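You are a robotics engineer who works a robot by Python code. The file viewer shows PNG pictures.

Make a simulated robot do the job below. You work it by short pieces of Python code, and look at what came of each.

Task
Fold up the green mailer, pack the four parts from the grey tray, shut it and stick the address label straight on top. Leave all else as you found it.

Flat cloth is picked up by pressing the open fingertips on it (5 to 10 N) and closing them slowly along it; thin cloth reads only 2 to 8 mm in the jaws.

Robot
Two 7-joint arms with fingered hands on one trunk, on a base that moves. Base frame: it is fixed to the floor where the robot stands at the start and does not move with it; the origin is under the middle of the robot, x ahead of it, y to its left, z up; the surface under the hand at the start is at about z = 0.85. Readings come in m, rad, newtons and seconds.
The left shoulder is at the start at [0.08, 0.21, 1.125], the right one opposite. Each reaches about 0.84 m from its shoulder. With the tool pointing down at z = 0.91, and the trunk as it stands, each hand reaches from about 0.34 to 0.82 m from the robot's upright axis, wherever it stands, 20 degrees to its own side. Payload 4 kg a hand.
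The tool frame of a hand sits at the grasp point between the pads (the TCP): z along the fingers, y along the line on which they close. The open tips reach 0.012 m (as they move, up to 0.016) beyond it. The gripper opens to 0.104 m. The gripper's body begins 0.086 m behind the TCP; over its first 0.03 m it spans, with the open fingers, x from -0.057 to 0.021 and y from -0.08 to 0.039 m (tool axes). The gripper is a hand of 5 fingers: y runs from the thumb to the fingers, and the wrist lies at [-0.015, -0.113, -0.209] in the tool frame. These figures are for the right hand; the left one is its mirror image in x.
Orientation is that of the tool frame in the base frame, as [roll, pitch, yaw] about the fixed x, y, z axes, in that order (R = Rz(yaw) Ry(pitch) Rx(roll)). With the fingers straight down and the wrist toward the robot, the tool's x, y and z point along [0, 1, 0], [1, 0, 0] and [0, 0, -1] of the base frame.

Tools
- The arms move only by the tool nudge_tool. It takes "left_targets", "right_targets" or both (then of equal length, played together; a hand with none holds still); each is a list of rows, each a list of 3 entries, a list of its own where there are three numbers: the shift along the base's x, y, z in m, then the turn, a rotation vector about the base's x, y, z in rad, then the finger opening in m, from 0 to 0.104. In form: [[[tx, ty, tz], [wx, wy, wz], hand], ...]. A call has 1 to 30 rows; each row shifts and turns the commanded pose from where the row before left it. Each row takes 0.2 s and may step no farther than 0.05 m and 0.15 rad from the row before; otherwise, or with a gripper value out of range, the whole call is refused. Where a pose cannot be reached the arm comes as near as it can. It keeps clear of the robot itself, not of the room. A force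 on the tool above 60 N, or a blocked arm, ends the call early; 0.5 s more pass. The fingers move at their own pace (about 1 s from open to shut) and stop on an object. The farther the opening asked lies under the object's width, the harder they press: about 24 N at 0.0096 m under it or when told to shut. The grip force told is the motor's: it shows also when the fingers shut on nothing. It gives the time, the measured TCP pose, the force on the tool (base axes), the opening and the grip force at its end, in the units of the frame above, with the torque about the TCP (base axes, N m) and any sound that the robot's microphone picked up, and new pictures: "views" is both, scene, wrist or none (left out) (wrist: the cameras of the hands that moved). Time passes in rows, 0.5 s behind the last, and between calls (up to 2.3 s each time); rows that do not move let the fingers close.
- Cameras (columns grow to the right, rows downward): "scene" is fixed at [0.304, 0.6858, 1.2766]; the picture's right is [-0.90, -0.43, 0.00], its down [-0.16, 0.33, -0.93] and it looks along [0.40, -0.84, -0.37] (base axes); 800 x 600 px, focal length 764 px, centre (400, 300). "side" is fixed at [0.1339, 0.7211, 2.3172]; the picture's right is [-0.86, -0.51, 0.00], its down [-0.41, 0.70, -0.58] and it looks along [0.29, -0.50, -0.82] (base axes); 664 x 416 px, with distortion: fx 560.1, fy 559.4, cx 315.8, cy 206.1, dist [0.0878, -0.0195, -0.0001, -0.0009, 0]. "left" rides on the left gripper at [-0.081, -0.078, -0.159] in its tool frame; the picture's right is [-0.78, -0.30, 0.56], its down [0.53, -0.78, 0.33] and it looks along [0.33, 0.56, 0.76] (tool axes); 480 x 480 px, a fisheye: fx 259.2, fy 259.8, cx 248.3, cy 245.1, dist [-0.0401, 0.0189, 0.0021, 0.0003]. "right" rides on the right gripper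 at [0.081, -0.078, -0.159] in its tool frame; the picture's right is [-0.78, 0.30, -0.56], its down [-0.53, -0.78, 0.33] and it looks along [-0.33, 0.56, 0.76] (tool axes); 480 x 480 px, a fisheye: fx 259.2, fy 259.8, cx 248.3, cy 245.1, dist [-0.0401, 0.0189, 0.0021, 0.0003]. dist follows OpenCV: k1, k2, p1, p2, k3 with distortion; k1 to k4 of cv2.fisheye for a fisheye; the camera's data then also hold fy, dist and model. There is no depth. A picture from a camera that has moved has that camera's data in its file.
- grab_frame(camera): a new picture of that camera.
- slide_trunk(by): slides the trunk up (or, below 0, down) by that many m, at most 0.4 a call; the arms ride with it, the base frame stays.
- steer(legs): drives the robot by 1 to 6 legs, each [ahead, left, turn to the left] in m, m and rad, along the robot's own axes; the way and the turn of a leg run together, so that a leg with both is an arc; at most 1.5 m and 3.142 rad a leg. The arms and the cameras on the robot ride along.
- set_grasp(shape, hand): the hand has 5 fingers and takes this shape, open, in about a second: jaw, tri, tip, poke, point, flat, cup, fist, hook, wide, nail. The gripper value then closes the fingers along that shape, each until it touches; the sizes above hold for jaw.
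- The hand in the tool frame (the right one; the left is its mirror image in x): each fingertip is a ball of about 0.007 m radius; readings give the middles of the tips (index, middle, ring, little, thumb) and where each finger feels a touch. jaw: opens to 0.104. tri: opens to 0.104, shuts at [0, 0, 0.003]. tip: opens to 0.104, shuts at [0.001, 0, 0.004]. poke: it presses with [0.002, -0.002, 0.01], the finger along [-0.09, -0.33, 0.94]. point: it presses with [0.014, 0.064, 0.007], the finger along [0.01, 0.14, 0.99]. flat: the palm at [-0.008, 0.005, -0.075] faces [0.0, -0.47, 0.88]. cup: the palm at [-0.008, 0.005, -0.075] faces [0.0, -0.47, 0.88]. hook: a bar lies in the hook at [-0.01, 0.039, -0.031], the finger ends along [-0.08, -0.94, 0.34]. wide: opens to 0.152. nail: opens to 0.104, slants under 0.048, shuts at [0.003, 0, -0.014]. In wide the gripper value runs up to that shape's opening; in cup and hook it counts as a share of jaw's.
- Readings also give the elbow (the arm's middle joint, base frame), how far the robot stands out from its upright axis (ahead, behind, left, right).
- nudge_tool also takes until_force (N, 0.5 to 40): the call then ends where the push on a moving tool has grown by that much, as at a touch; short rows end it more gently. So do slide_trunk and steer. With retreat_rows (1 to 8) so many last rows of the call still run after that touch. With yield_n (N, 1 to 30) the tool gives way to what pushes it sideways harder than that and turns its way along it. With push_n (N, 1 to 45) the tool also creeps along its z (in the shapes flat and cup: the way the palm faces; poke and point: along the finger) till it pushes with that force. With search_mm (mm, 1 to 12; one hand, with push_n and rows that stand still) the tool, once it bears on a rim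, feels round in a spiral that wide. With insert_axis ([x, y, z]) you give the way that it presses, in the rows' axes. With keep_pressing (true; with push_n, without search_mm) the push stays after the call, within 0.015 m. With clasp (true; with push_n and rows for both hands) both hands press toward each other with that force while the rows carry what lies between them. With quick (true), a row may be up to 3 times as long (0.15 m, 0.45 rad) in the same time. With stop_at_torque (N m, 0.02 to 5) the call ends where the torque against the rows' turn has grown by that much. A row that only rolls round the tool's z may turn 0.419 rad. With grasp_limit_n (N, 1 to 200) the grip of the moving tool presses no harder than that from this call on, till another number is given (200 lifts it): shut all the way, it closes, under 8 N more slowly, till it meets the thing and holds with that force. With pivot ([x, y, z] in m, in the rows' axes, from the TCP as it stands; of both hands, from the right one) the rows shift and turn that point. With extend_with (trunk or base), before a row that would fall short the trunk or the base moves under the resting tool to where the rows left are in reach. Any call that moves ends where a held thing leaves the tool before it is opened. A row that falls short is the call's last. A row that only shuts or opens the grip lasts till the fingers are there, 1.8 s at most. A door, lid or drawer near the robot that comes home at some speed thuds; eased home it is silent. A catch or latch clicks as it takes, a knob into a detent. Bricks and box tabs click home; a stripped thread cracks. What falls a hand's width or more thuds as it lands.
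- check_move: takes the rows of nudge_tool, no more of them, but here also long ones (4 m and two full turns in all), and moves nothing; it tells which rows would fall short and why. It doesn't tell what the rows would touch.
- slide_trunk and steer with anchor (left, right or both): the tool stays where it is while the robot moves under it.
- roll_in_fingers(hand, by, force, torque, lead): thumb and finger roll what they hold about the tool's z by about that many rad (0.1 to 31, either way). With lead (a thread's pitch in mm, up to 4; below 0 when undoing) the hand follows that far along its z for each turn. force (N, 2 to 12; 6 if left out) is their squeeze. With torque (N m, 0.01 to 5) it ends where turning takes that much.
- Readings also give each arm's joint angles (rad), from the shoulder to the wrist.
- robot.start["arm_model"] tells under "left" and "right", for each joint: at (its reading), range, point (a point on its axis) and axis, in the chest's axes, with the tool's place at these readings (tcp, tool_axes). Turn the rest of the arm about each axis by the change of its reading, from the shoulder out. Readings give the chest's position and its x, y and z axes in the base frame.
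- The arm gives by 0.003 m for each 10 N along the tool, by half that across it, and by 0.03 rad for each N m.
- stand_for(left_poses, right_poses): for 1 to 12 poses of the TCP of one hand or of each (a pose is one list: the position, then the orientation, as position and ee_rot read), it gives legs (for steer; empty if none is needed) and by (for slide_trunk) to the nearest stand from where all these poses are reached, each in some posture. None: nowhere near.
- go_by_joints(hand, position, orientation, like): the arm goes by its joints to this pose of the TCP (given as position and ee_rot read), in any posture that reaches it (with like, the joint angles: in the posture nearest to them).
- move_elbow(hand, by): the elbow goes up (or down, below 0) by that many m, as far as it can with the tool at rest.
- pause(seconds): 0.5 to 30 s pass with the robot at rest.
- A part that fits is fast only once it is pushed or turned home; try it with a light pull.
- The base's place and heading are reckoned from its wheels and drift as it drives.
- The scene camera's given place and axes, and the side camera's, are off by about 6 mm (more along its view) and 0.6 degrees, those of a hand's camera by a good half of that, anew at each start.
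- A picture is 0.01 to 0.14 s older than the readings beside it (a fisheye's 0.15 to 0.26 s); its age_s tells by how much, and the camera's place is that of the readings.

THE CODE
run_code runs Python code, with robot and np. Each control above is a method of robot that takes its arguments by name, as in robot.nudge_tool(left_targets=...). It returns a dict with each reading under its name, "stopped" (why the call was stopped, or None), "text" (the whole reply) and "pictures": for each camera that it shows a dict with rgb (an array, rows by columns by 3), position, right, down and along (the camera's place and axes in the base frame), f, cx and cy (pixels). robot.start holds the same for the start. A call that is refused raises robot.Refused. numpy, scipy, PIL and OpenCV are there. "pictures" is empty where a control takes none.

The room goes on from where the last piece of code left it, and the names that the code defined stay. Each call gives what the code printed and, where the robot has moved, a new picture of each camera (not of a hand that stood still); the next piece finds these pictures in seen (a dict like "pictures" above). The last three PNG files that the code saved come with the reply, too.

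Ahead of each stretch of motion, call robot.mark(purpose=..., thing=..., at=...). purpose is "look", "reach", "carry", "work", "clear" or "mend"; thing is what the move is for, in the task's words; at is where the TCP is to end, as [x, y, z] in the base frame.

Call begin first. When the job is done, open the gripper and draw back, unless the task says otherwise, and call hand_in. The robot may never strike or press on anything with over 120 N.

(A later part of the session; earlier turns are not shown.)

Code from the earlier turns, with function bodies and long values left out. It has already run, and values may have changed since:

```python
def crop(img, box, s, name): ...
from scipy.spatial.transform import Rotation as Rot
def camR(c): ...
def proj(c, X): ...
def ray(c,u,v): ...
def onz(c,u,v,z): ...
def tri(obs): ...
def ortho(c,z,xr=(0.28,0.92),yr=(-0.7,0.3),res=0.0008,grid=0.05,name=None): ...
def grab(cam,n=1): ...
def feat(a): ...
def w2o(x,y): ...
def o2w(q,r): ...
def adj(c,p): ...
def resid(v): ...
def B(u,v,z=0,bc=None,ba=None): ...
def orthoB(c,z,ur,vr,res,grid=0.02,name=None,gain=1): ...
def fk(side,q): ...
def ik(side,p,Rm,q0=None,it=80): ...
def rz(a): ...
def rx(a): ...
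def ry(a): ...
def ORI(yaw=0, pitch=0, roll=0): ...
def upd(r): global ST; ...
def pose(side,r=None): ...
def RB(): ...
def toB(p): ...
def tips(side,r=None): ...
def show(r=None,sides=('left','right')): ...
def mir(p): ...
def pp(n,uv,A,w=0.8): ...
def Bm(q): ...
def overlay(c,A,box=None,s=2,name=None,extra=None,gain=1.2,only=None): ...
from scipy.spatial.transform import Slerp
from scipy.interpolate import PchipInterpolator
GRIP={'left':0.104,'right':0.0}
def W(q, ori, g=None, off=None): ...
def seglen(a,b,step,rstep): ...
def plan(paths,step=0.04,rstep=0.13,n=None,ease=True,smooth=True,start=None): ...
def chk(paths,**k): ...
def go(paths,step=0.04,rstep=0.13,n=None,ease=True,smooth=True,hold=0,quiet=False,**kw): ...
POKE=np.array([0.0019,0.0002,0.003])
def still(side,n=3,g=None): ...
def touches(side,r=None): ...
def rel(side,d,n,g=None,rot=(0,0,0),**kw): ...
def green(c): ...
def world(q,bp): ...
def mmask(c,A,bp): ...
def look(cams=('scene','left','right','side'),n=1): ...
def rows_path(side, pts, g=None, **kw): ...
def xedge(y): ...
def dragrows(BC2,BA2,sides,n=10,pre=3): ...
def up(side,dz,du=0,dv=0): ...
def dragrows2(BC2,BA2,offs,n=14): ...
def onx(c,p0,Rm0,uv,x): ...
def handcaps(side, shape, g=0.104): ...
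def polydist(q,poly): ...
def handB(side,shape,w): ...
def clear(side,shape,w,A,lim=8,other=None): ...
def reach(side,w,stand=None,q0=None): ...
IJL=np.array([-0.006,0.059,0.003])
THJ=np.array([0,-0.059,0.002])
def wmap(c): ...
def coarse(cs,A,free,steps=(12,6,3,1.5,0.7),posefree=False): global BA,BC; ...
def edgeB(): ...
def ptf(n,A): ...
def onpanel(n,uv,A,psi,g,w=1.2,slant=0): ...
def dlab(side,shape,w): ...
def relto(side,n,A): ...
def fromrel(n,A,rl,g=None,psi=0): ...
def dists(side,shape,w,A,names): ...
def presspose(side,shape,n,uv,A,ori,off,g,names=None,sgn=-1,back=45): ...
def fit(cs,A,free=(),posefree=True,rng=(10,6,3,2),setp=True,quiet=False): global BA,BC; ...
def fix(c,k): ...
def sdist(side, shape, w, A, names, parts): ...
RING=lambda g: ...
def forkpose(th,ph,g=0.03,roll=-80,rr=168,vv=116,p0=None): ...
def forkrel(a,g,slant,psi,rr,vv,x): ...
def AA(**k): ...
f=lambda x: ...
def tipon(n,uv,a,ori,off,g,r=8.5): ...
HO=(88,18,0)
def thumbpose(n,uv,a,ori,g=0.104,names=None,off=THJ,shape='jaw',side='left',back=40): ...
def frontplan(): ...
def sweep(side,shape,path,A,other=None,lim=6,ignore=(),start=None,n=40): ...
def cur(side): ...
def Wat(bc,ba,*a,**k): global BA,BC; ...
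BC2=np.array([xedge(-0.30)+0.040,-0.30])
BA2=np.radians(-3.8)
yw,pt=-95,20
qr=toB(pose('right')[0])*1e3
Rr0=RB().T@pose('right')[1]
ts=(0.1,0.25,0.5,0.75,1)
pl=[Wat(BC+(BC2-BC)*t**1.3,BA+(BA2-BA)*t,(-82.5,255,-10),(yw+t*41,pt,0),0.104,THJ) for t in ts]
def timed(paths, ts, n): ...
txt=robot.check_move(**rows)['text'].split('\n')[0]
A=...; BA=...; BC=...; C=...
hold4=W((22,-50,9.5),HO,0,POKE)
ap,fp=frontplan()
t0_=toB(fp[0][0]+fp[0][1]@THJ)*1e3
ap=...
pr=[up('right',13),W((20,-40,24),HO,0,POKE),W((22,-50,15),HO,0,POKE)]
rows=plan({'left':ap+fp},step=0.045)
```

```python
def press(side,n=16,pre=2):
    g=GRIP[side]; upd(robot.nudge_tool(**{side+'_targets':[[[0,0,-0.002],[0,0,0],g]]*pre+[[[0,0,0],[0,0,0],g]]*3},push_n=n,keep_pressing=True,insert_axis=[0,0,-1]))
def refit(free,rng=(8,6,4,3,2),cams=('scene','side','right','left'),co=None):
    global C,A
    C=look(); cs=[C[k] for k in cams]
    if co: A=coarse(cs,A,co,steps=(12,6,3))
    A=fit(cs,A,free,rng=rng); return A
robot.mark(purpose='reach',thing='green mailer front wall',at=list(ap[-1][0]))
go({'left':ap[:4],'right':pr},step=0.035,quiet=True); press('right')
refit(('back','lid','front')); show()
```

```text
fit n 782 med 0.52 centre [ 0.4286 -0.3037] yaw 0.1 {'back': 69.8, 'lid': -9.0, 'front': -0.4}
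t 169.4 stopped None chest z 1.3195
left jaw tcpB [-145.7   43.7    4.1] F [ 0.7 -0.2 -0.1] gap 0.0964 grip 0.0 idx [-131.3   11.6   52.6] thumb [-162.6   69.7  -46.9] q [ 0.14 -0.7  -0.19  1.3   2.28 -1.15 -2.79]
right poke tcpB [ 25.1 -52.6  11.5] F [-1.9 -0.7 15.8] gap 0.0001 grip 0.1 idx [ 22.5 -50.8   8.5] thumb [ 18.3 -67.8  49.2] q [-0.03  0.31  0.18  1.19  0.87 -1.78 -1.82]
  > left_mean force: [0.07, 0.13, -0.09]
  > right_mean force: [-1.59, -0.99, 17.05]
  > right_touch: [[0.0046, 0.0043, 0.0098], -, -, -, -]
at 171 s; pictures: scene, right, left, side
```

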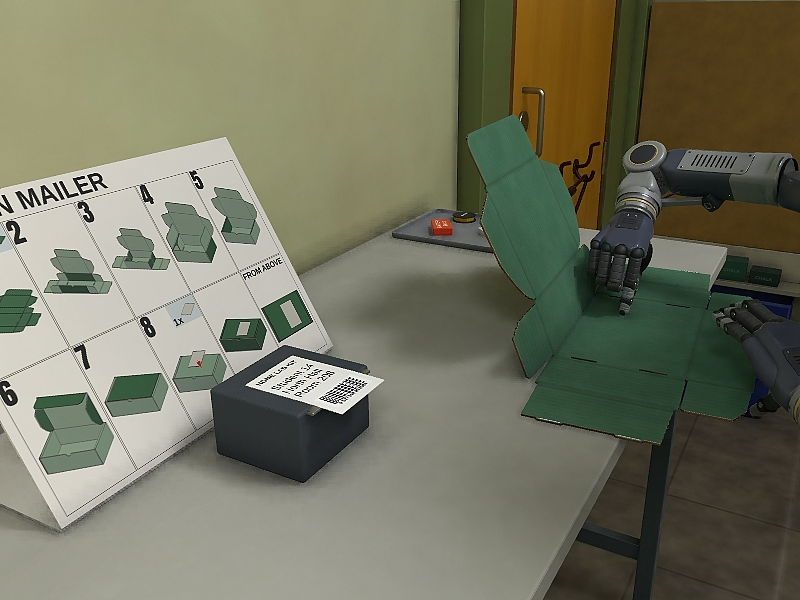

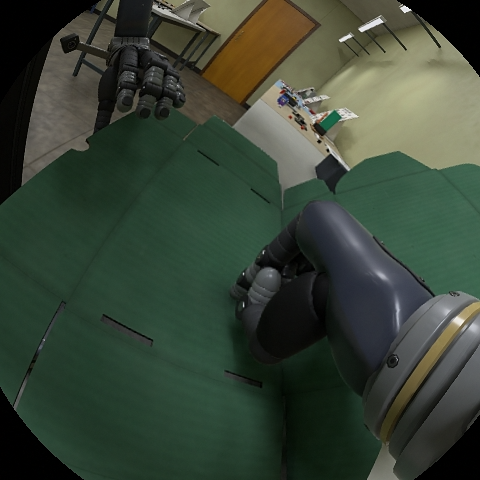

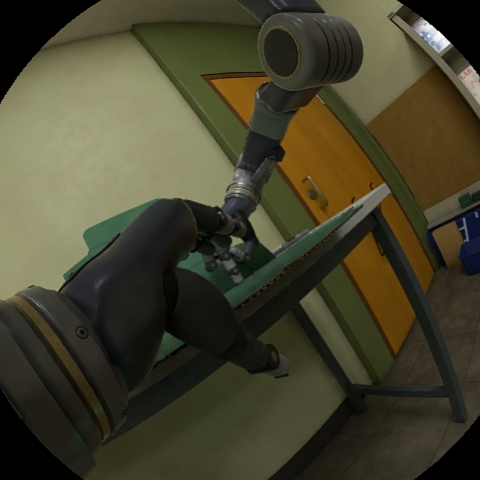

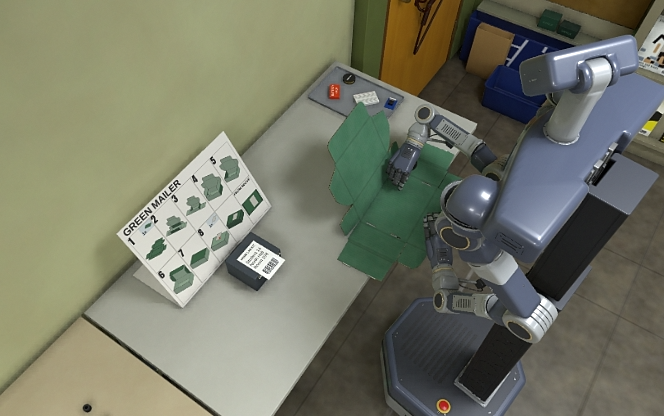

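```python
ap,fp=frontplan()
wend,_,_=thumbpose('front',(-139,100),AA(front=149),(-50,20,0))
robot.mark(purpose='work',thing='green mailer front wall',at=list(wend[0]))
go({'left':fp[:6]},step=0.02); touches('left')
go({'left':[fp[6],wend]},step=0.006,ease=False,until_force=7); touches('left')
A['front']=140; refit(('back','lid','front','earFL','earFR'),co=('front',)); show()
```

```text
0 47 ('th0', array([-168.,   88.,   -5.])) [-147.   62.  -46.] front:th0 0; front:th1 4;
   20 29 ('th1', array([-161.,   78.,   -8.])) [-151.   66.   -3.] front:th1 0; front:th2 5;
   45 22 ('th1', array([-159.,   81.,  -10.])) [-139.   74.   30.] front:th1 0; front:th2 3;
   70 15 ('th1', array([-161.,   87.,   -9.])) [-114.   84.   53.] front:th1 0; front:th2 3;
   95 9 ('th2', array([-139.,   94.,   -8.])) [-82.  93.  61.] front:th2 0; front:th1 1;
   120 9 ('th2', array([-138.,   99.,   -8.])) [-56.  98.  57.] front:th2 0;
   143 9 ('th2', array([-138.,  101.,   -8.])) [-36. 100.  44.] front:th2 0; other:idx1/mid0 35;
t 174.7 stopped None chest z 1.3183
left jaw tcpB [-21.8  54.3  77.5] F [-0.3  0.  -0.3] gap 0.0993 grip 0.0 idx [ 8.7  5.8 95. ] thumb [-54.7  97.   55.3] q [ 0.5  -0.62 -0.55  2.05  0.52 -0.84 -1.08]
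  > right_touch: [[0.0045, 0.006, 0.0128], -, -, -, -]
touch None
touch in box mm []
t 176.8 stopped None chest z 1.3185
left jaw tcpB [ 4.5 58.6 62. ] F [-0.2 -0.3  0.1] gap 0.0993 grip 0.1 idx [37.  11.4 79.1] thumb [-30.3 100.1  40.3] q [ 0.43 -0.51 -0.52  1.97  0.51 -0.78 -0.96]
  > right_touch: [[0.0048, 0.004, 0.009], -, -, -, -]
touch None
touch in box mm []
coarse [ 0.4286 -0.3037] 0.1 {'front': 308.0}
fit n 662 med 0.55 centre [ 0.4335 -0.2986] yaw -2.6 {'back': 70.6, 'lid': -10.3, 'front': 332.9, 'earFL': 8.4, 'earFR': 4.2}
t 176.8 stopped None chest z 1.3185
left jaw tcpB [-3.  53.5 62. ] F [-0.2 -0.3  0.1] gap 0.0993 grip 0.1 idx [31.8  7.8 79.1] thumb [-39.7  93.3  40.3] q [ 0.43 -0.51 -0.52  1.97  0.51 -0.78 -0.96]
right poke tcpB [ 24.8 -54.7  11.8] F [ 3.2  3.9 14.5] gap 0.0001 grip 0.0 idx [ 22.7 -53.8   9.8] thumb [ 18.5 -70.2  49.5] q [-0.03  0.31  0.18  1.19  0.87 -1.78 -1.82]
  > right_touch: [[0.0048, 0.004, 0.009], -, -, -, -]
at 177 s; pictures: scene, right, left, side
```

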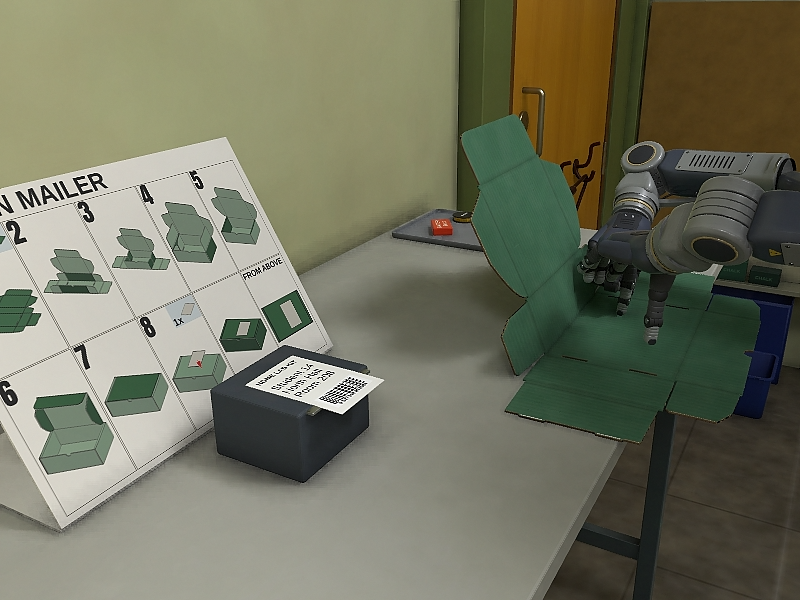

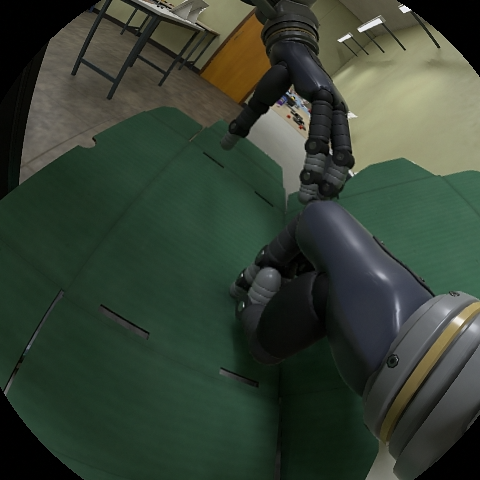

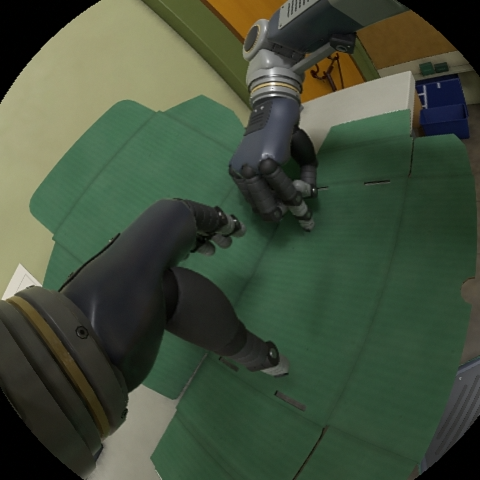

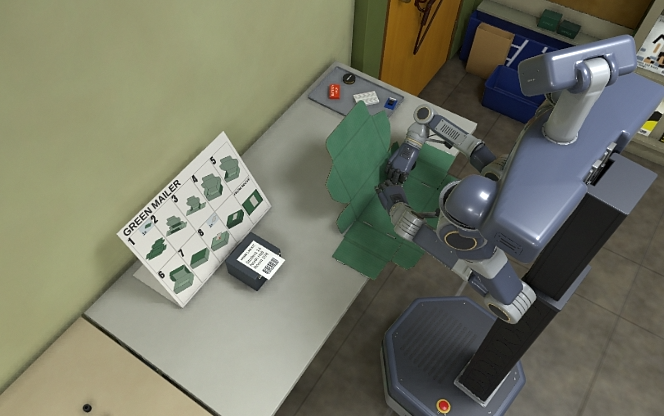

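```python
A.update(front=3,earFL=0,earFR=0); refit(('back','lid','front')); print(edgeB())
def PU(yaw,tilt,side='left'):
    return rz(yaw)@rx(-tilt)@ORI(0,-90,-90) if side=='left' else rz(-yaw)@rx(tilt)@ORI(0,-90,90)
hold4=cur('right')
def frontplan2(yaw,vv):
    fp=[]
    for th,tl,rad,dv in [(0,26,44,0),(20,26,46,3),(45,20,50,8),(70,10,54,15),(95,-2,56,22),(120,-12,57,28),(143,-20,57,32),(149,-22,57,32)]:
        a=AA(front=th); w,s,b=presspose('left','jaw','front',(-79-rad,vv+dv),a,PU(yaw,tl),IJL,0.104,['front','earFL'],back=45); fp.append(w)
        if th in (0,45,95,143): print('  ',th,round(s),b[1:],np.round(toB(w[0]+w[1]@IJL)*1e3),clear('left','jaw',w,a,lim=5,other=('right','poke',hold4)))
    return fp
for yaw,vv in [(35,45),(25,35)]:
    fp=frontplan2(yaw,vv); t0_=toB(fp[0][0]+fp[0][1]@IJL)*1e3
    ap=[W((-60,60,115),(-45,10,-25),0.104,IJL),W((-165,85,45),PU(yaw-5,0),0.104,IJL),W((-182,85,-5),PU(yaw,20),0.104,IJL),W((-165,70,t0_[2]-12),PU(yaw,26),0.104,IJL),W(t0_+[0,0,-8],PU(yaw,26),0.104,IJL)]
    sweep('left','jaw',ap,A,('right','poke',hold4),lim=8)
    print([reach('left',w) for w in (ap[2],fp[0],fp[4],fp[-1])])
    rows=plan({'left':ap+fp},step=0.06,rstep=0.14); print(len(rows['left_targets'])); 
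    r=chk({'left':ap+fp},step=0.06,rstep=0.14)
```

```text
fit n 736 med 0.53 centre [ 0.4331 -0.2986] yaw -2.64 {'back': 69.9, 'lid': -9.5, 'front': -0.5}
(array([-58.686,   0.   ,   0.   ]), array([0.0205, 0.9998, 0.    ]))
   0 9 ('front', 'mid1', array([-136.,   35.,   -7.])) [-123.   45.   -8.] front:mid1 -0; front:idx1 0; front:idx0 1; front:ring1 3;
   45 9 ('front', 'idx1', array([-129.,   53.,   -7.])) [-120.   53.   30.] front:idx1 -0;
   95 9 ('front', 'idx1', array([-135.,   67.,   -7.])) [-82.  67.  57.] front:idx1 -0;
   143 9 ('front', 'idx1', array([-136.,   77.,   -8.])) [-38.  77.  42.] front:idx1 0;
sweep left [('front:mid1', (8.0, 1.0))]
['e0.472 q[-1.9  1.   2.6  1.8  1.5 -2.   0.4]', 'e0.330 q[-1.9  1.   2.6  1.6  1.3 -1.8  0.5]', 'e0.173 q[-1.9  1.3  2.6  2.2  0.6 -1.3  1. ]', 'e0.003 q[-1.4  1.5  2.6  2.1 -0.2 -1.1  0.9]']
40
40 rows: every row is in reach
left fingertips at the last pose, as now bent (base frame): [[0.402, -0.222, 0.887], [0.388, -0.231, 0.886], [0.371, -0.237, 0.888], [0.35, -0.231, 0.897], [0.42, -0.26, 0.997]]
   0 14 ('front', 'palm', array([-166.,  122.,   -8.])) [-123.   35.  -13.] front:palm 0; earFL:palm 2; front:mid1 5; front:idx0 5;
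   45 9 ('front', 'idx1', array([-129.,   43.,   -7.])) [-120.   43.   30.] front:idx1 -0;
   95 9 ('front', 'idx1', array([-135.,   57.,   -7.])) [-82.  57.  57.] front:idx1 -0;
   143 9 ('front', 'idx1', array([-136.,   67.,   -8.])) [-38.  67.  42.] front:idx1 0;
sweep left [('front:palm', (5.0, 1.0)), ('earFL:palm', (6.0, 1.0))]
['e0.407 q[-1.9  1.   2.6  1.8  1.2 -2.   0.4]', 'e0.268 q[-1.9  0.8  2.6  1.6  1.  -1.9  0.5]', 'e0.111 q[-1.8  1.2  2.6  2.2  0.4 -1.5  0.9]', 'e0.000 q[-1.3  1.5  2.5  2.1 -0.4 -1.1  0.8]']
39
39 rows: every row is in reach
left fingertips at the last pose, as now bent (base frame): [[0.401, -0.231, 0.887], [0.386, -0.238, 0.886], [0.369, -0.241, 0.887], [0.348, -0.231, 0.896], [0.411, -0.273, 0.996]]
at 177 s; pictures: scene, side
```

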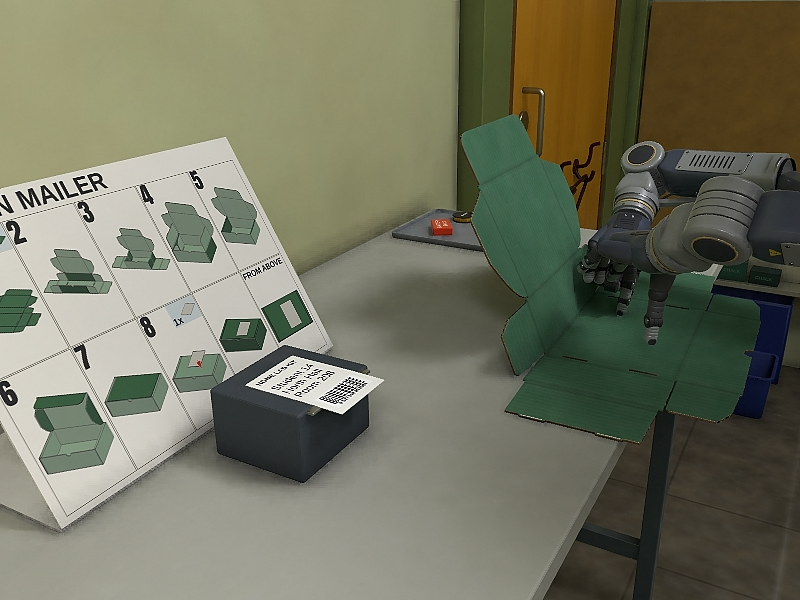

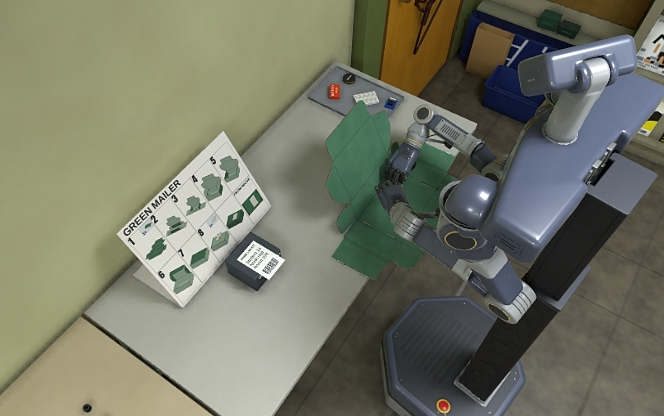

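```python
def merge(b,k):
    out=[]
    for i in range(0,len(b),k):
        R_=Rot.identity()
        for r in b[i:i+k]: R_=Rot.from_rotvec(r[1])*R_
        out.append([list(map(float,np.sum([r[0] for r in b[i:i+k]],0))),list(map(float,R_.as_rotvec())),b[min(i+k,len(b))-1][2]])
    return out
def chk(paths,**k):
    rows=plan(paths,**k); N=len(list(rows.values())[0]); rows={a:merge(b,int(np.ceil(N/30))) for a,b in rows.items()}
    t=robot.check_move(**rows)['text'].split('\n')[0]; print(N,'rows:',t[:400]); return t.startswith('every')
def frontplan2(yaw,vv):
    fp=[]
    for th,tl,rad,dv in [(0,26,44,0),(20,26,46,0),(45,20,50,0),(70,10,54,2),(95,-2,56,5),(120,-10,57,10),(143,-15,57,14),(150,-16,57,14)]:
        a=AA(front=th); w,s,b=presspose('left','jaw','front',(-79-rad,vv+dv),a,PU(yaw,tl),IJL,0.104,['front','earFL'],back=45); fp.append(w)
        if th in (0,95,143): print('  ',th,round(s),b[1:],clear('left','jaw',w,a,lim=5,other=('right','poke',cur('right'))))
    return fp
yaw=35; fp=frontplan2(yaw,32); t0_=toB(fp[0][0]+fp[0][1]@IJL)*1e3
ap=[W((-60,50,115),(-45,10,-25),0.104,IJL),W((-165,75,45),PU(yaw-5,0),0.104,IJL),W((-182,72,-5),PU(yaw,20),0.104,IJL),W((-165,57,t0_[2]-12),PU(yaw,26),0.104,IJL),W(t0_+[0,0,-8],PU(yaw,26),0.104,IJL)]
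sweep('left','jaw',ap,A,('right','poke',cur('right')),lim=8)
if chk({'left':ap+fp},step=0.05,rstep=0.14):
    robot.mark(purpose='mend',thing='green mailer front wall (fingers under it)',at=list(ap[-1][0]))
    go({'left':ap},step=0.045,rstep=0.14)
    refit(('back','lid','front'))
```

```text
0 9 ('front', 'mid1', array([-136.,   22.,   -7.])) front:mid1 -0; front:idx1 0; front:idx0 1; front:ring1 3;
   95 9 ('front', 'idx1', array([-135.,   37.,   -8.])) front:idx1 0;
   143 9 ('front', 'idx1', array([-136.,   46.,   -8.])) front:idx1 0;
sweep left [('front:mid1', (8.0, 1.0))]
38 rows: every row is in reach
t 185.3 stopped None chest z 1.3176
left jaw tcpB [-145.4   50.7   35.6] F [-0.2  0.3 -1.7] gap 0.0993 grip 0.0 idx [-123.9   30.5  -16.5] thumb [-159.5   69.7   89. ] q [ 0.11 -0.8  -0.17  1.43  2.1  -0.89  0.46]
  > right_touch: [[0.0046, 0.0071, 0.0113], -, -, -, -]
fit n 722 med 0.56 centre [ 0.434  -0.2996] yaw -2.6 {'back': 69.8, 'lid': -8.7, 'front': 2.6}
at 185 s; pictures: scene, right, left, side
```

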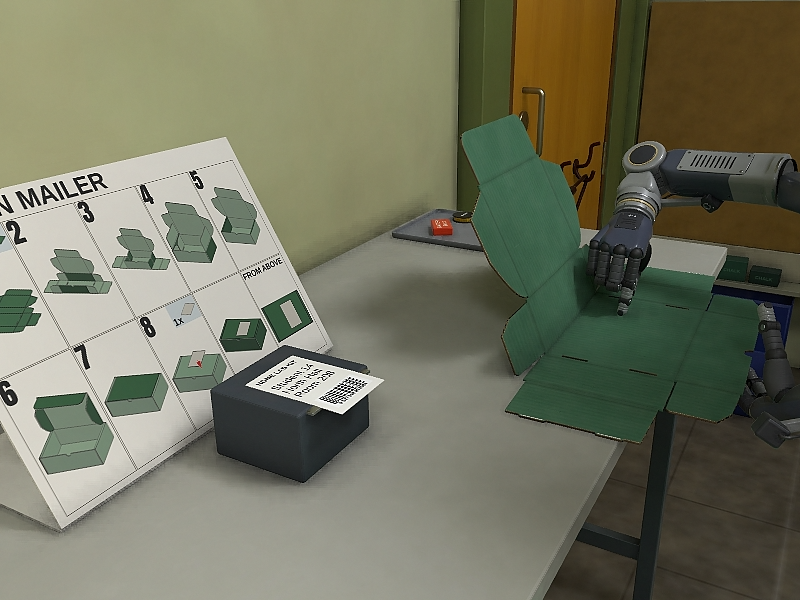

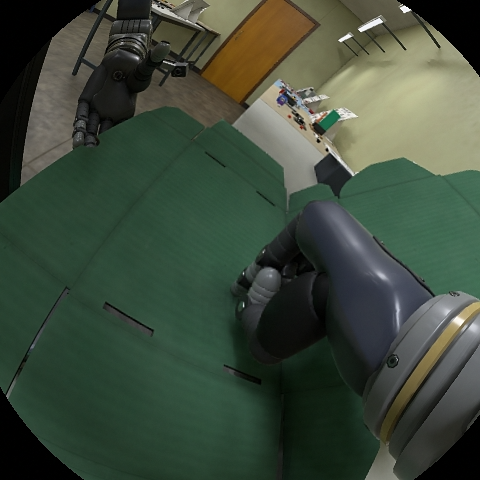

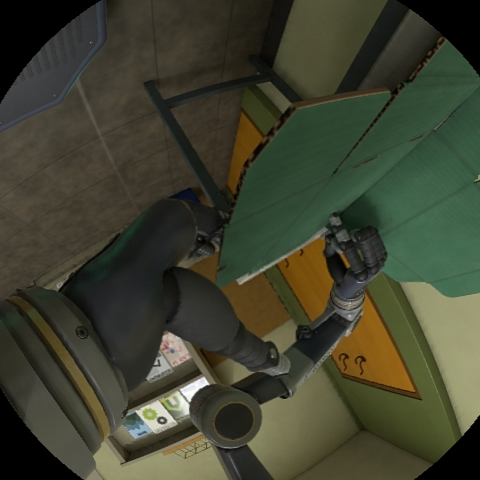

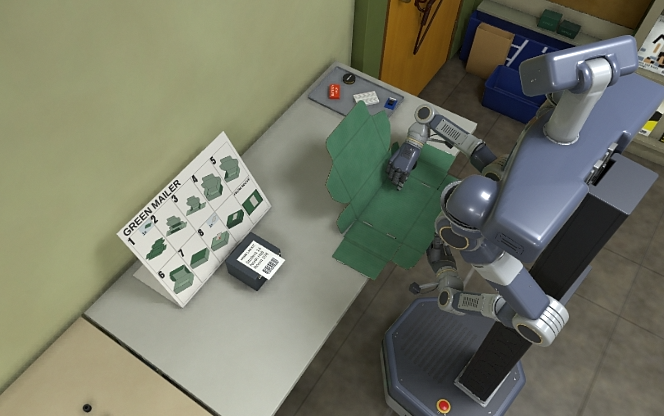

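```python
robot.mark(purpose='work',thing='green mailer front wall',at=list(fp[-1][0]))
go({'left':fp[:6]},step=0.015,rstep=0.1,hold=2); touches('left')
A['front']=118; refit(('back','lid','front','earFL','earFR')); show(sides=['right'])
```

```text
t 188.7 stopped None chest z 1.3209
left jaw tcpB [-60.   36.3 111.2] F [-4.   1.6 -2.7] gap 0.1017 grip 0.1 idx [-56.5  43.6  60.2] thumb [-52.5  26.6 169.7] q [ 0.42 -0.8  -0.59  2.17  0.18 -0.97  2.19]
  > left_mean force: [-3.86, 2.03, -2.58]
  > left_touch: [[-0.0099, 0.0517, 0.0103], -, -, -, -]
  > right_mean force: [3.44, -0.07, 11.0]
  > right_touch: [[0.0029, 0.0103, 0.0106], -, -, -, -]
touch [[-0.0099, 0.0517, 0.0103], None, None, None, None]
touch in box mm [array([-51.7,  40.9,  58.4])]
fit n 159 med 0.74 centre [ 0.4423 -0.2943] yaw -4.74 {'back': 72.5, 'lid': -11.7, 'front': 123.6, 'earFL': -1.7, 'earFR': -2.3}
t 188.7 stopped None chest z 1.3209
right poke tcpB [ 20.  -59.1  10.7] F [ 2.8  1.3 13.7] gap 0.0001 grip 0.1 idx [ 18.8 -51.7   8.5] thumb [ 14.4 -74.8  48.4] q [-0.03  0.31  0.18  1.18  0.87 -1.77 -1.83]
  > left_mean force: [-3.86, 2.03, -2.58]
  > left_touch: [[-0.0099, 0.0517, 0.0103], -, -, -, -]
  > right_mean force: [3.44, -0.07, 11.0]
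  > right_touch: [[0.0029, 0.0103, 0.0106], -, -, -, -]
at 189 s; pictures: scene, left, side
```

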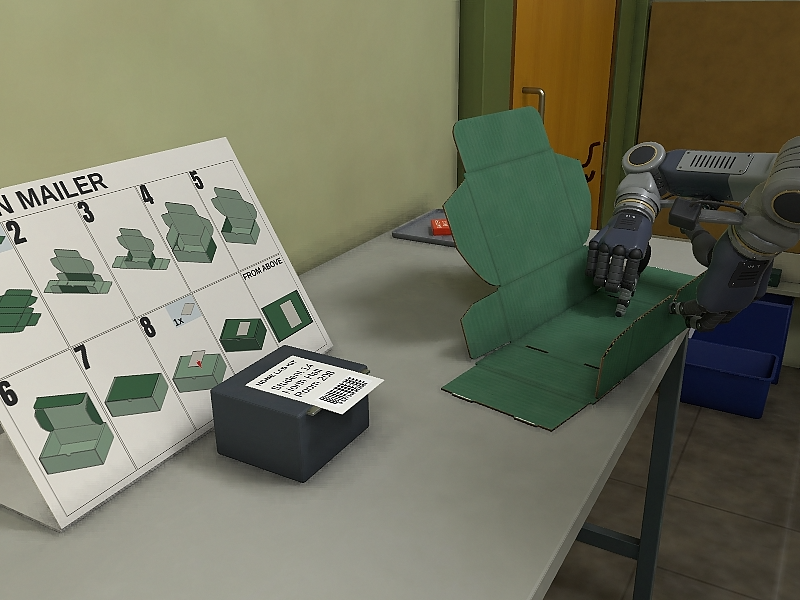

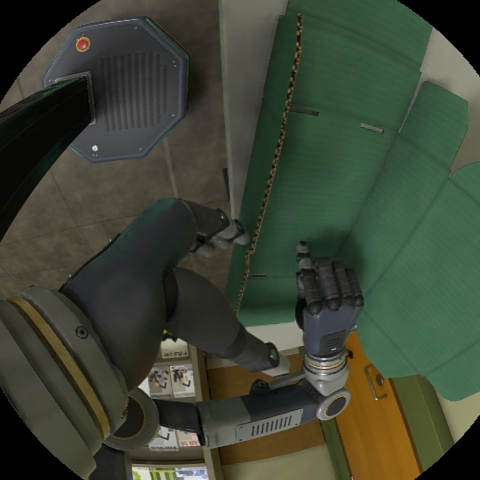

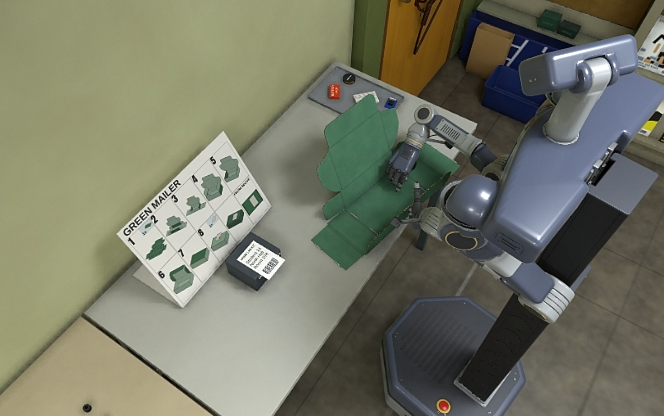

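```python
def search(cs,A,yaws,xs,ys):
    global BC,BA
    Wm=[wmap(c) for c in cs]; best=None
    for yaw in yaws:
        for x in xs:
            for y in ys:
                bp=np.array([x,y,np.radians(yaw)]); v=sum(float((mmask(c,A,bp)*w).sum()) for c,w in zip(cs,Wm))
                if best is None or v>best[0]: best=(v,bp)
    BC,BA=best[1][:2],best[1][2]
A.update(front=75,back=70,lid=-9,earFL=0,earFR=0); cs=[C['scene'],C['side'],C['left']]
search(cs[:2],A,range(-25,-5,4),(0.44,0.455,0.47),(-0.31,-0.295,-0.28))
A=coarse(cs,A,('front',),steps=(8,4,2),posefree=True)
A=fit(cs+[C['right']],A,('back','lid','front','earFL','earFR','earBL','earBR'),rng=(8,6,4,3,2)); show(); touches('left'); print(edgeB())
overlay(C['scene'],A,(420,90,800,450),2.2,'a.png')
```

```text
coarse [ 0.459 -0.297] -15.85 {'front': 85.0}
fit n 796 med 0.51 centre [ 0.4614 -0.2944] yaw -14.61 {'back': 73.6, 'lid': -8.3, 'front': 86.7, 'earFL': -1.4, 'earFR': -1.1, 'earBL': -10.1, 'earBR': -3.2}
t 188.7 stopped None chest z 1.3209
left jaw tcpB [-91.4  11.1 111.2] F [-4.2  0.8 -2.7] gap 0.1017 grip 0.1 idx [-89.5  19.   60.2] thumb [-82.1   3.2 169.7] q [ 0.42 -0.8  -0.59  2.17  0.18 -0.97  2.19]
right poke tcpB [ 11.3 -59.5  10.7] F [ 2.5  1.8 13.7] gap 0.0001 grip 0.1 idx [  8.9 -52.4   8.5] thumb [  8.4 -75.9  48.4] q [-0.03  0.31  0.18  1.18  0.87 -1.77 -1.83]
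  > left_mean force: [-3.86, 2.03, -2.58]
  > left_touch: [[-0.0099, 0.0517, 0.0103], -, -, -, -]
  > right_mean force: [3.44, -0.07, 11.0]
  > right_touch: [[0.0029, 0.0103, 0.0106], -, -, -, -]
touch [[-0.0099, 0.0517, 0.0103], None, None, None, None]
touch in box mm [array([-84.3,  17.4,  58.4])]
(array([-88.2711,   0.    ,   0.    ]), array([-0.1872,  0.9823,  0.    ]))
at 189 s; pictures: a.png
```

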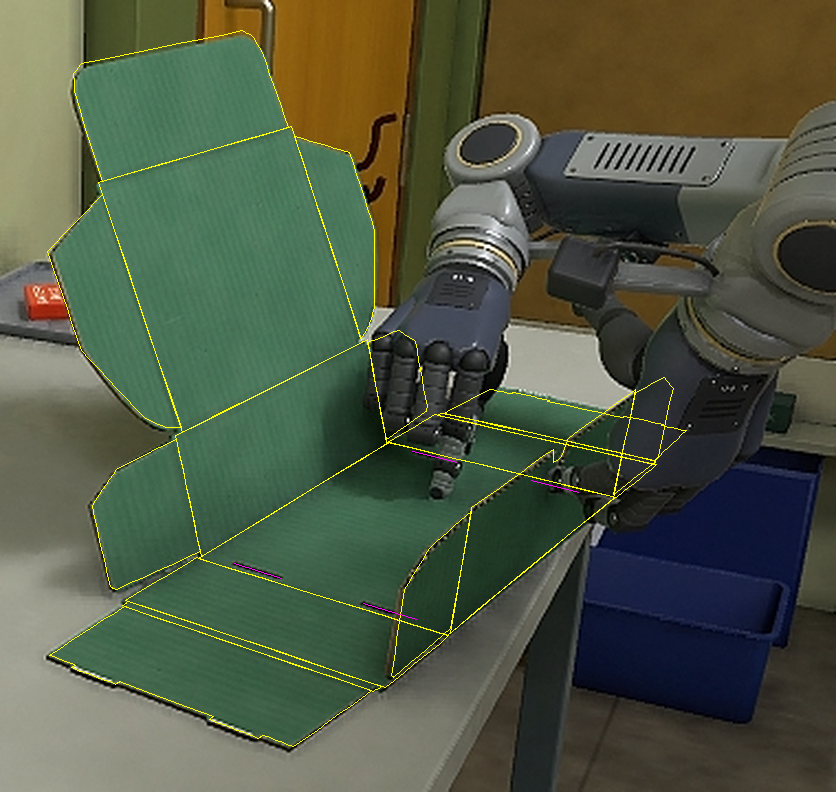

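```python
def rel_ori(side): return RB().T@pose(side)[1]
fp=[]
for th,tl,rad,vv,yw in [(98,-10,58,2,44),(112,-12,58,-14,42),(128,-14,58,-20,40),(143,-16,58,-20,40),(151,-17,58,-20,40)]:
    a=AA(front=th); w,s,b=presspose('left','jaw','front',(-79-rad,vv),a,PU(yw,tl),IJL,0.104,['front','earFL'],back=45); fp.append(w)
    print('  ',th,round(s),b[1:],clear('left','jaw',w,a,lim=5,other=('right','poke',cur('right'))),'| hold',clear('right','poke',cur('right'),a,lim=6))
ok=chk({'left':fp},step=0.012)
```

```text
98 9 ('front', 'idx1', array([-137.,    2.,   -8.])) front:idx1 0; | hold floor:idx1 -2; table:idx1 0;
   112 9 ('front', 'idx1', array([-137.,  -14.,   -8.])) front:idx1 0; | hold floor:idx1 -2; table:idx1 0;
   128 9 ('front', 'idx1', array([-137.,  -20.,   -7.])) front:idx1 -0; | hold floor:idx1 -2; table:idx1 0;
   143 9 ('front', 'idx1', array([-137.,  -20.,   -8.])) front:idx1 0; other:idx1/idx0 34; | hold floor:idx1 -2; table:idx1 0;
   151 9 ('front', 'idx1', array([-137.,  -20.,   -7.])) front:idx1 -0; other:idx1/idx0 31; | hold floor:idx1 -2; table:idx1 0; front:th2 5; front:th1 6;
9 rows: every row is in reach
at 189 s; pictures: scene, side
```

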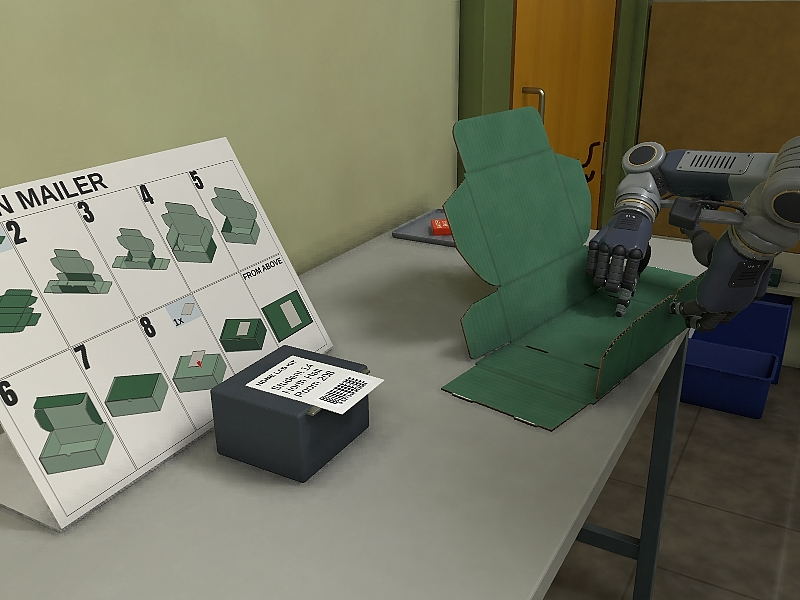

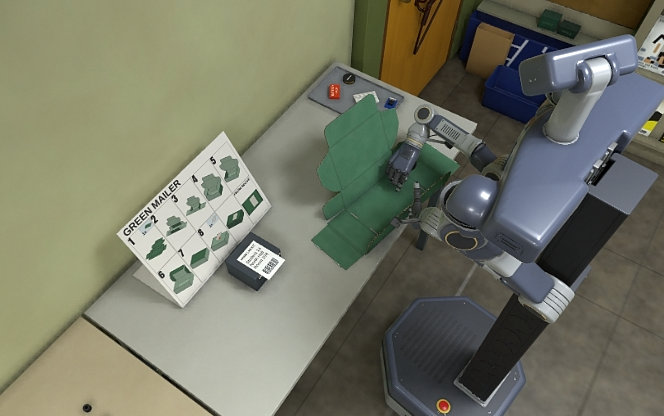

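```python
fp=[]
for th,tl,rad,vv,yw in [(95,-10,58,-8,44),(110,-12,58,-32,42),(128,-14,58,-40,40),(143,-16,58,-40,40),(152,-17,58,-40,40)]:
    a=AA(front=th); w,s,b=presspose('left','jaw','front',(-79-rad,vv),a,PU(yw,tl),IJL,0.104,['front','earFL'],back=45); fp.append(w)
print(clear('left','jaw',w,a,lim=5,other=('right','poke',cur('right'))))
if chk({'left':fp},step=0.012):
    robot.mark(purpose='work',thing='green mailer front wall',at=list(fp[-1][0]))
    go({'left':fp[:3]},step=0.012,quiet=True)
    go({'left':fp[3:]},step=0.005,ease=False,until_force=8); touches('left')
    A['front']=145; C=look(); cs=[C['scene'],C['side'],C['left'],C['right']]
    A=coarse(cs[:2],A,('back',),steps=(8,4,2),posefree=True)
    A=fit(cs,A,('back','lid','front','earFL','earFR'),rng=(8,6,4,3,2)); show()
```

```text
front:idx1 0; other:idx1/idx0 22;
11 rows: every row is in reach
t 192.4 stopped stopped in row 5 (left hand): the force on the tool changed by as much as was asked; the commanded pose now lies on the row's line, as far along as the tool got chest z 1.3185
left jaw tcpB [-38.2 -55.4 107.4] F [-2.9 -0.5  4.9] gap 0.1039 grip 0.1 idx [-42.4 -42.   50. ] thumb [-25.7 -69.3 164.2] q [ 0.65 -0.4  -1.11  1.97 -0.01 -1.22  2.55]
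  > left_touch: [[-0.0099, 0.0658, 0.0069], -, -, -, -]
  > right_touch: [[0.0033, 0.0067, 0.0115], -, -, -, -]
touch [[-0.0099, 0.0658, 0.0069], None, None, None, None]
touch in box mm [array([-38. , -40.5,  42.2])]
coarse [ 0.4594 -0.2984] -14.61 {'back': 73.6}
fit n 727 med 0.51 centre [ 0.4601 -0.2979] yaw -14.63 {'back': 73.3, 'lid': -8.4, 'front': 137.4, 'earFL': -6.1, 'earFR': -5.7}
t 192.4 stopped stopped in row 5 (left hand): the force on the tool changed by as much as was asked; the commanded pose now lies on the row's line, as far along as the tool got chest z 1.3185
left jaw tcpB [-37.8 -51.7 107.4] F [-2.9 -0.5  4.9] gap 0.1039 grip 0.1 idx [-42.1 -38.3  50. ] thumb [-25.3 -65.6 164.2] q [ 0.65 -0.4  -1.11  1.97 -0.01 -1.22  2.55]
right poke tcpB [ 11.9 -55.9  11.2] F [ 4.1  1.3 16. ] gap 0.0001 grip 0.0 idx [  9.1 -52.3   8.6] thumb [  9.  -72.4  48.9] q [-0.03  0.31  0.18  1.19  0.87 -1.77 -1.82]
  > left_touch: [[-0.0099, 0.0658, 0.0069], -, -, -, -]
  > right_touch: [[0.0033, 0.0067, 0.0115], -, -, -, -]
at 192 s; pictures: scene, left, side
```

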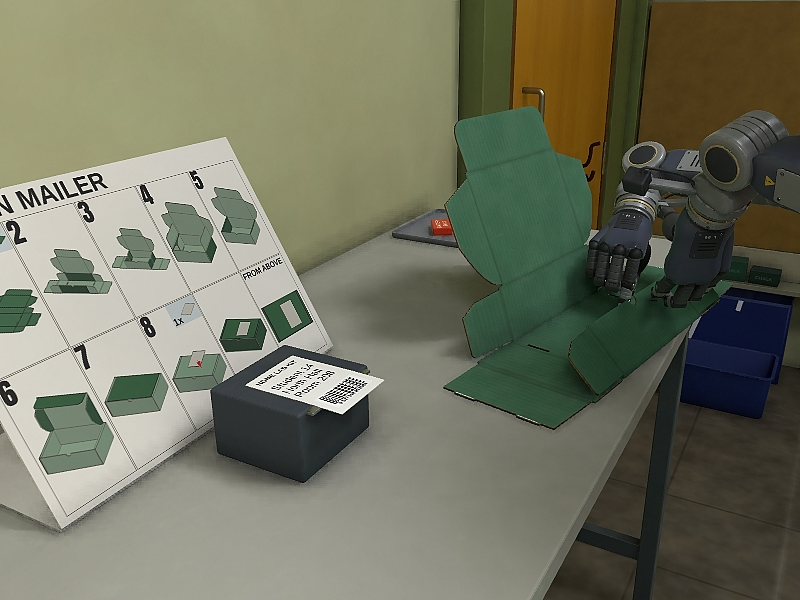

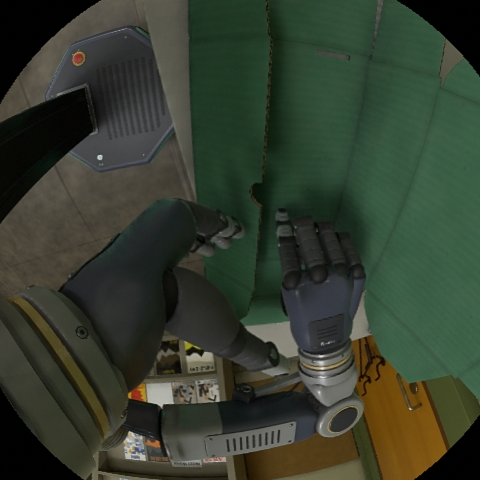

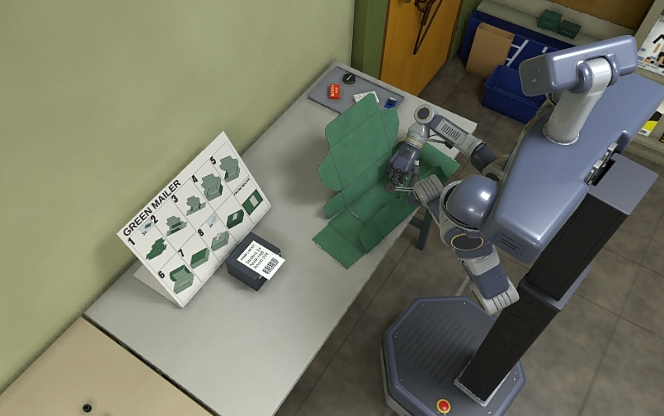

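```python
rp=[]
for th,tl,rad,vv,yw in [(112,-14,60,-25,40),(85,-14,66,5,38)]:
    w,s,b=presspose('left','jaw','front',(-79-rad,vv),AA(front=th,earFL=0),PU(yw,tl),IJL,0.104,['front'],back=45); rp.append(w)
A.update(front=80,earFL=-2,earFR=-2)
HL=(-88,-1,0); holdL=W((-12,38,9),HL,0.104,IJL)
hp=[W((-98,25,100),PU(30,-30),0.104,IJL),W((-45,45,115),(-80,-25,-15),0.104,IJL),W((-14,40,70),HL,0.104,IJL),W((-12,38,16),HL,0.104,IJL)]
sweep('left','jaw',hp,A,('right','poke',cur('right')),lim=10,start=rp[-1]); print(clear('left','jaw',holdL,A,lim=10,other=('right','poke',cur('right'))))
if chk({'left':rp+hp},step=0.04):
    robot.mark(purpose='reach',thing='green mailer (left hand holds the floor)',at=list(holdL[0]))
```

```text
sweep left [('front:idx1', (-5.0, 0.03)), ('floor:mid1', (5.0, 1.0)), ('floor:idx1', (6.0, 1.0)), ('front:mid1', (8.0, 0.03)), ('table:mid1', (8.0, 1.0)), ('sideL:th2', (8.0, 1.0)), ('table:idx1', (9.0, 1.0)), ('floor:ring1', (9.0, 1.0))]
floor:mid1 -2; floor:idx1 -1; table:mid1 1; sideL:th2 1; table:idx1 2; floor:ring1 2; table:th2 4; table:ring1 4;
38 rows: left hand would fall short: row 6, 7, 8, 9, 10, 11, 12, 13, 14, 15, 16, 17, 18, 19 (row 6: the arm would meet the robot's body; short by 0.004 m and 0.122 rad; another posture of the arm reaches the last pose; with extend_with the robot looks for a place from which the rows are in reach)
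at 192 s; pictures: scene, side
```

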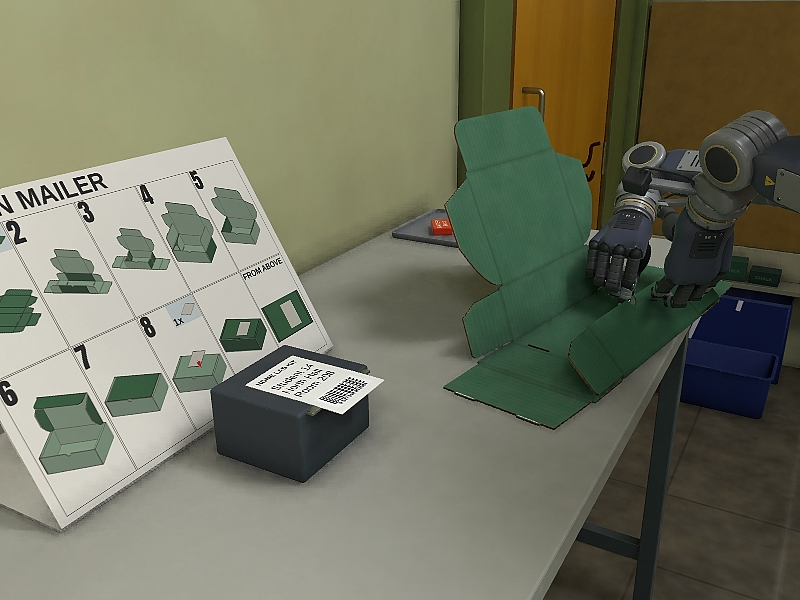

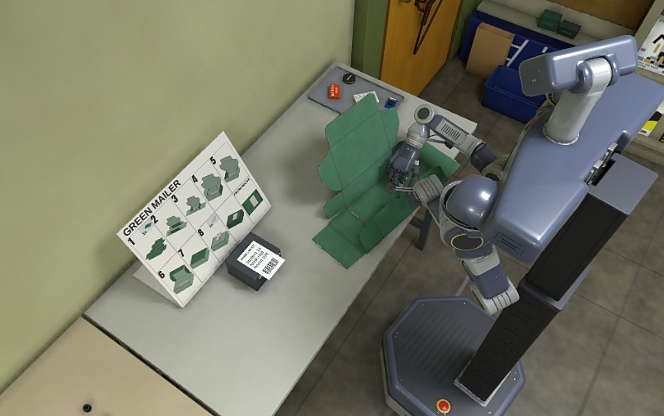

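```python
rp=[]
for th,tl,rad,vv,yw in [(115,-14,60,-15,32),(88,-16,66,35,18)]:
    w,s,b=presspose('left','jaw','front',(-79-rad,vv),AA(front=th,earFL=0),PU(yw,tl),IJL,0.104,['front','earFL'],back=45); rp.append(w); print(b[1:3])
HL=(-80,-1,0); holdL=W((-10,40,9),HL,0.104,IJL)
hp=[W((-108,62,98),PU(10,-30),0.104,IJL),W((-55,60,112),rz(8)@rx(65)@ORI(0,-90,-90),0.104,IJL),W((-12,42,75),HL,0.104,IJL),W((-10,40,16),HL,0.104,IJL)]
sweep('left','jaw',hp,A,('right','poke',cur('right')),lim=10,start=rp[-1])
ok=chk({'left':rp+hp},step=0.04)
```

```text
('front', 'idx1')
('front', 'idx1')
sweep left [('front:idx1', (-6.0, 0.03)), ('floor:mid1', (5.0, 1.0)), ('floor:idx1', (6.0, 1.0)), ('table:mid1', (8.0, 1.0)), ('sideL:th2', (8.0, 1.0)), ('table:idx1', (8.0, 1.0)), ('floor:ring1', (9.0, 1.0))]
41 rows: left hand would fall short: row 6 (row 6: joint 6, 7 at its end (1 is at the shoulder); short by 0.014 m and 0.157 rad; another posture of the arm reaches the last pose; with extend_with the robot looks for a place from which the rows are in reach)
at 192 s; pictures: scene, side
```

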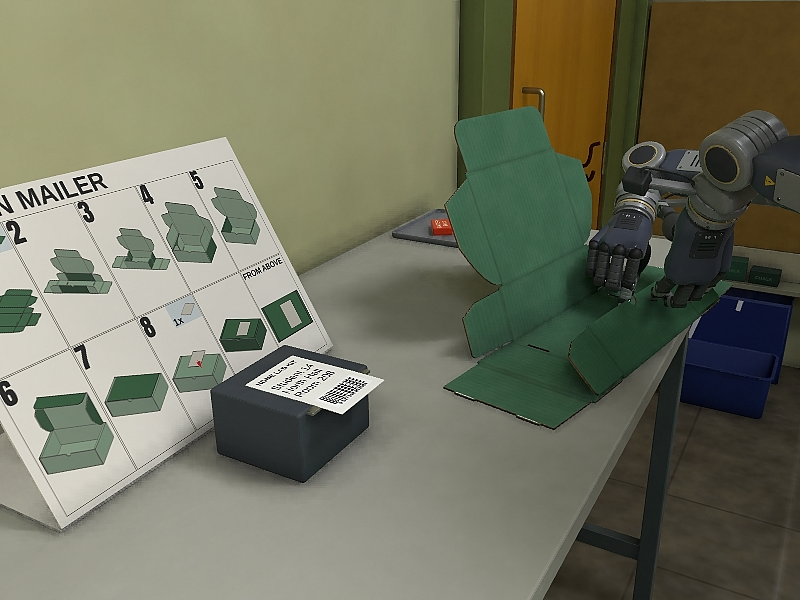

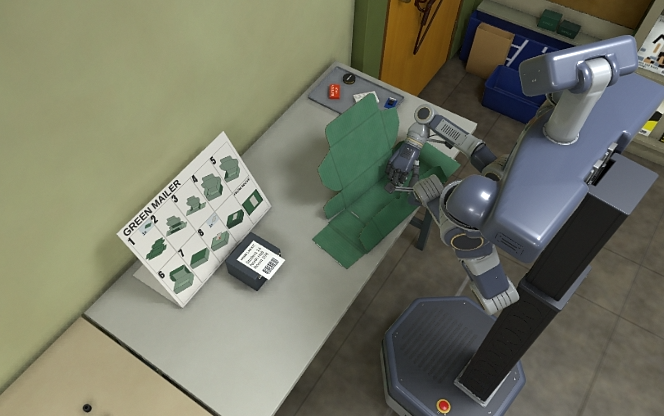

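```python
rp=[]
for th,ori,rad,vv in [(115,PU(36,-12),60,-20),(90,ORI(25,-70,-88),66,15)]:
    w,s,b=presspose('left','jaw','front',(-79-rad,vv),AA(front=th,earFL=0),ori,IJL,0.104,['front','earFL'],back=45); rp.append(w); print(b[1:3])
hp=[W((-125,50,95),(10,-35,-75),0.104,IJL),W((-70,65,128),(-25,-5,-42),0.104,IJL),W((-18,45,108),(-70,0,-5),0.104,IJL),W((-10,40,60),HL,0.104,IJL),W((-10,40,16),HL,0.104,IJL)]
sweep('left','jaw',hp,A,('right','poke',cur('right')),lim=10,start=rp[-1])
ok=chk({'left':rp+hp},step=0.04,rstep=0.145)
if ok:
    robot.mark(purpose='reach',thing='green mailer (left hand holds the floor)',at=list(holdL[0]))
    go({'left':rp+hp},step=0.04,rstep=0.145)
    refit(('back','lid','front','earFL','earFR','earBL','earBR'),co=('front',))
```

```text
('front', 'idx1')
('front', 'idx1')
sweep left [('front:idx1', (-9.0, 0.03)), ('floor:mid1', (5.0, 1.0)), ('floor:idx1', (6.0, 1.0)), ('front:mid1', (7.0, 0.03)), ('table:mid1', (8.0, 1.0)), ('sideL:th2', (8.0, 1.0)), ('front:lit1', (9.0, 0.42)), ('table:idx1', (9.0, 1.0))]
31 rows: every row is in reach
t 199.9 stopped None chest z 1.3192
left jaw tcpB [-15.8  99.3  15.6] F [ 0.1 -0.1  0.2] gap 0.102 grip 0.1 idx [-13.1  40.7  11.8] thumb [-25.8 158.5  14. ] q [-0.84  0.16  0.88  1.58  0.51 -1.62 -1.45]
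  > right_touch: [[0.0043, 0.0068, 0.011], -, -, -, -]
coarse [ 0.4601 -0.2979] -14.63 {'front': 74.0}
fit n 842 med 0.51 centre [ 0.4598 -0.298 ] yaw -14.57 {'back': 71.2, 'lid': -5.9, 'front': 73.8, 'earFL': -0.4, 'earFR': -1.3, 'earBL': -8.8, 'earBR': -5.9}
at 200 s; pictures: scene, left, side
```

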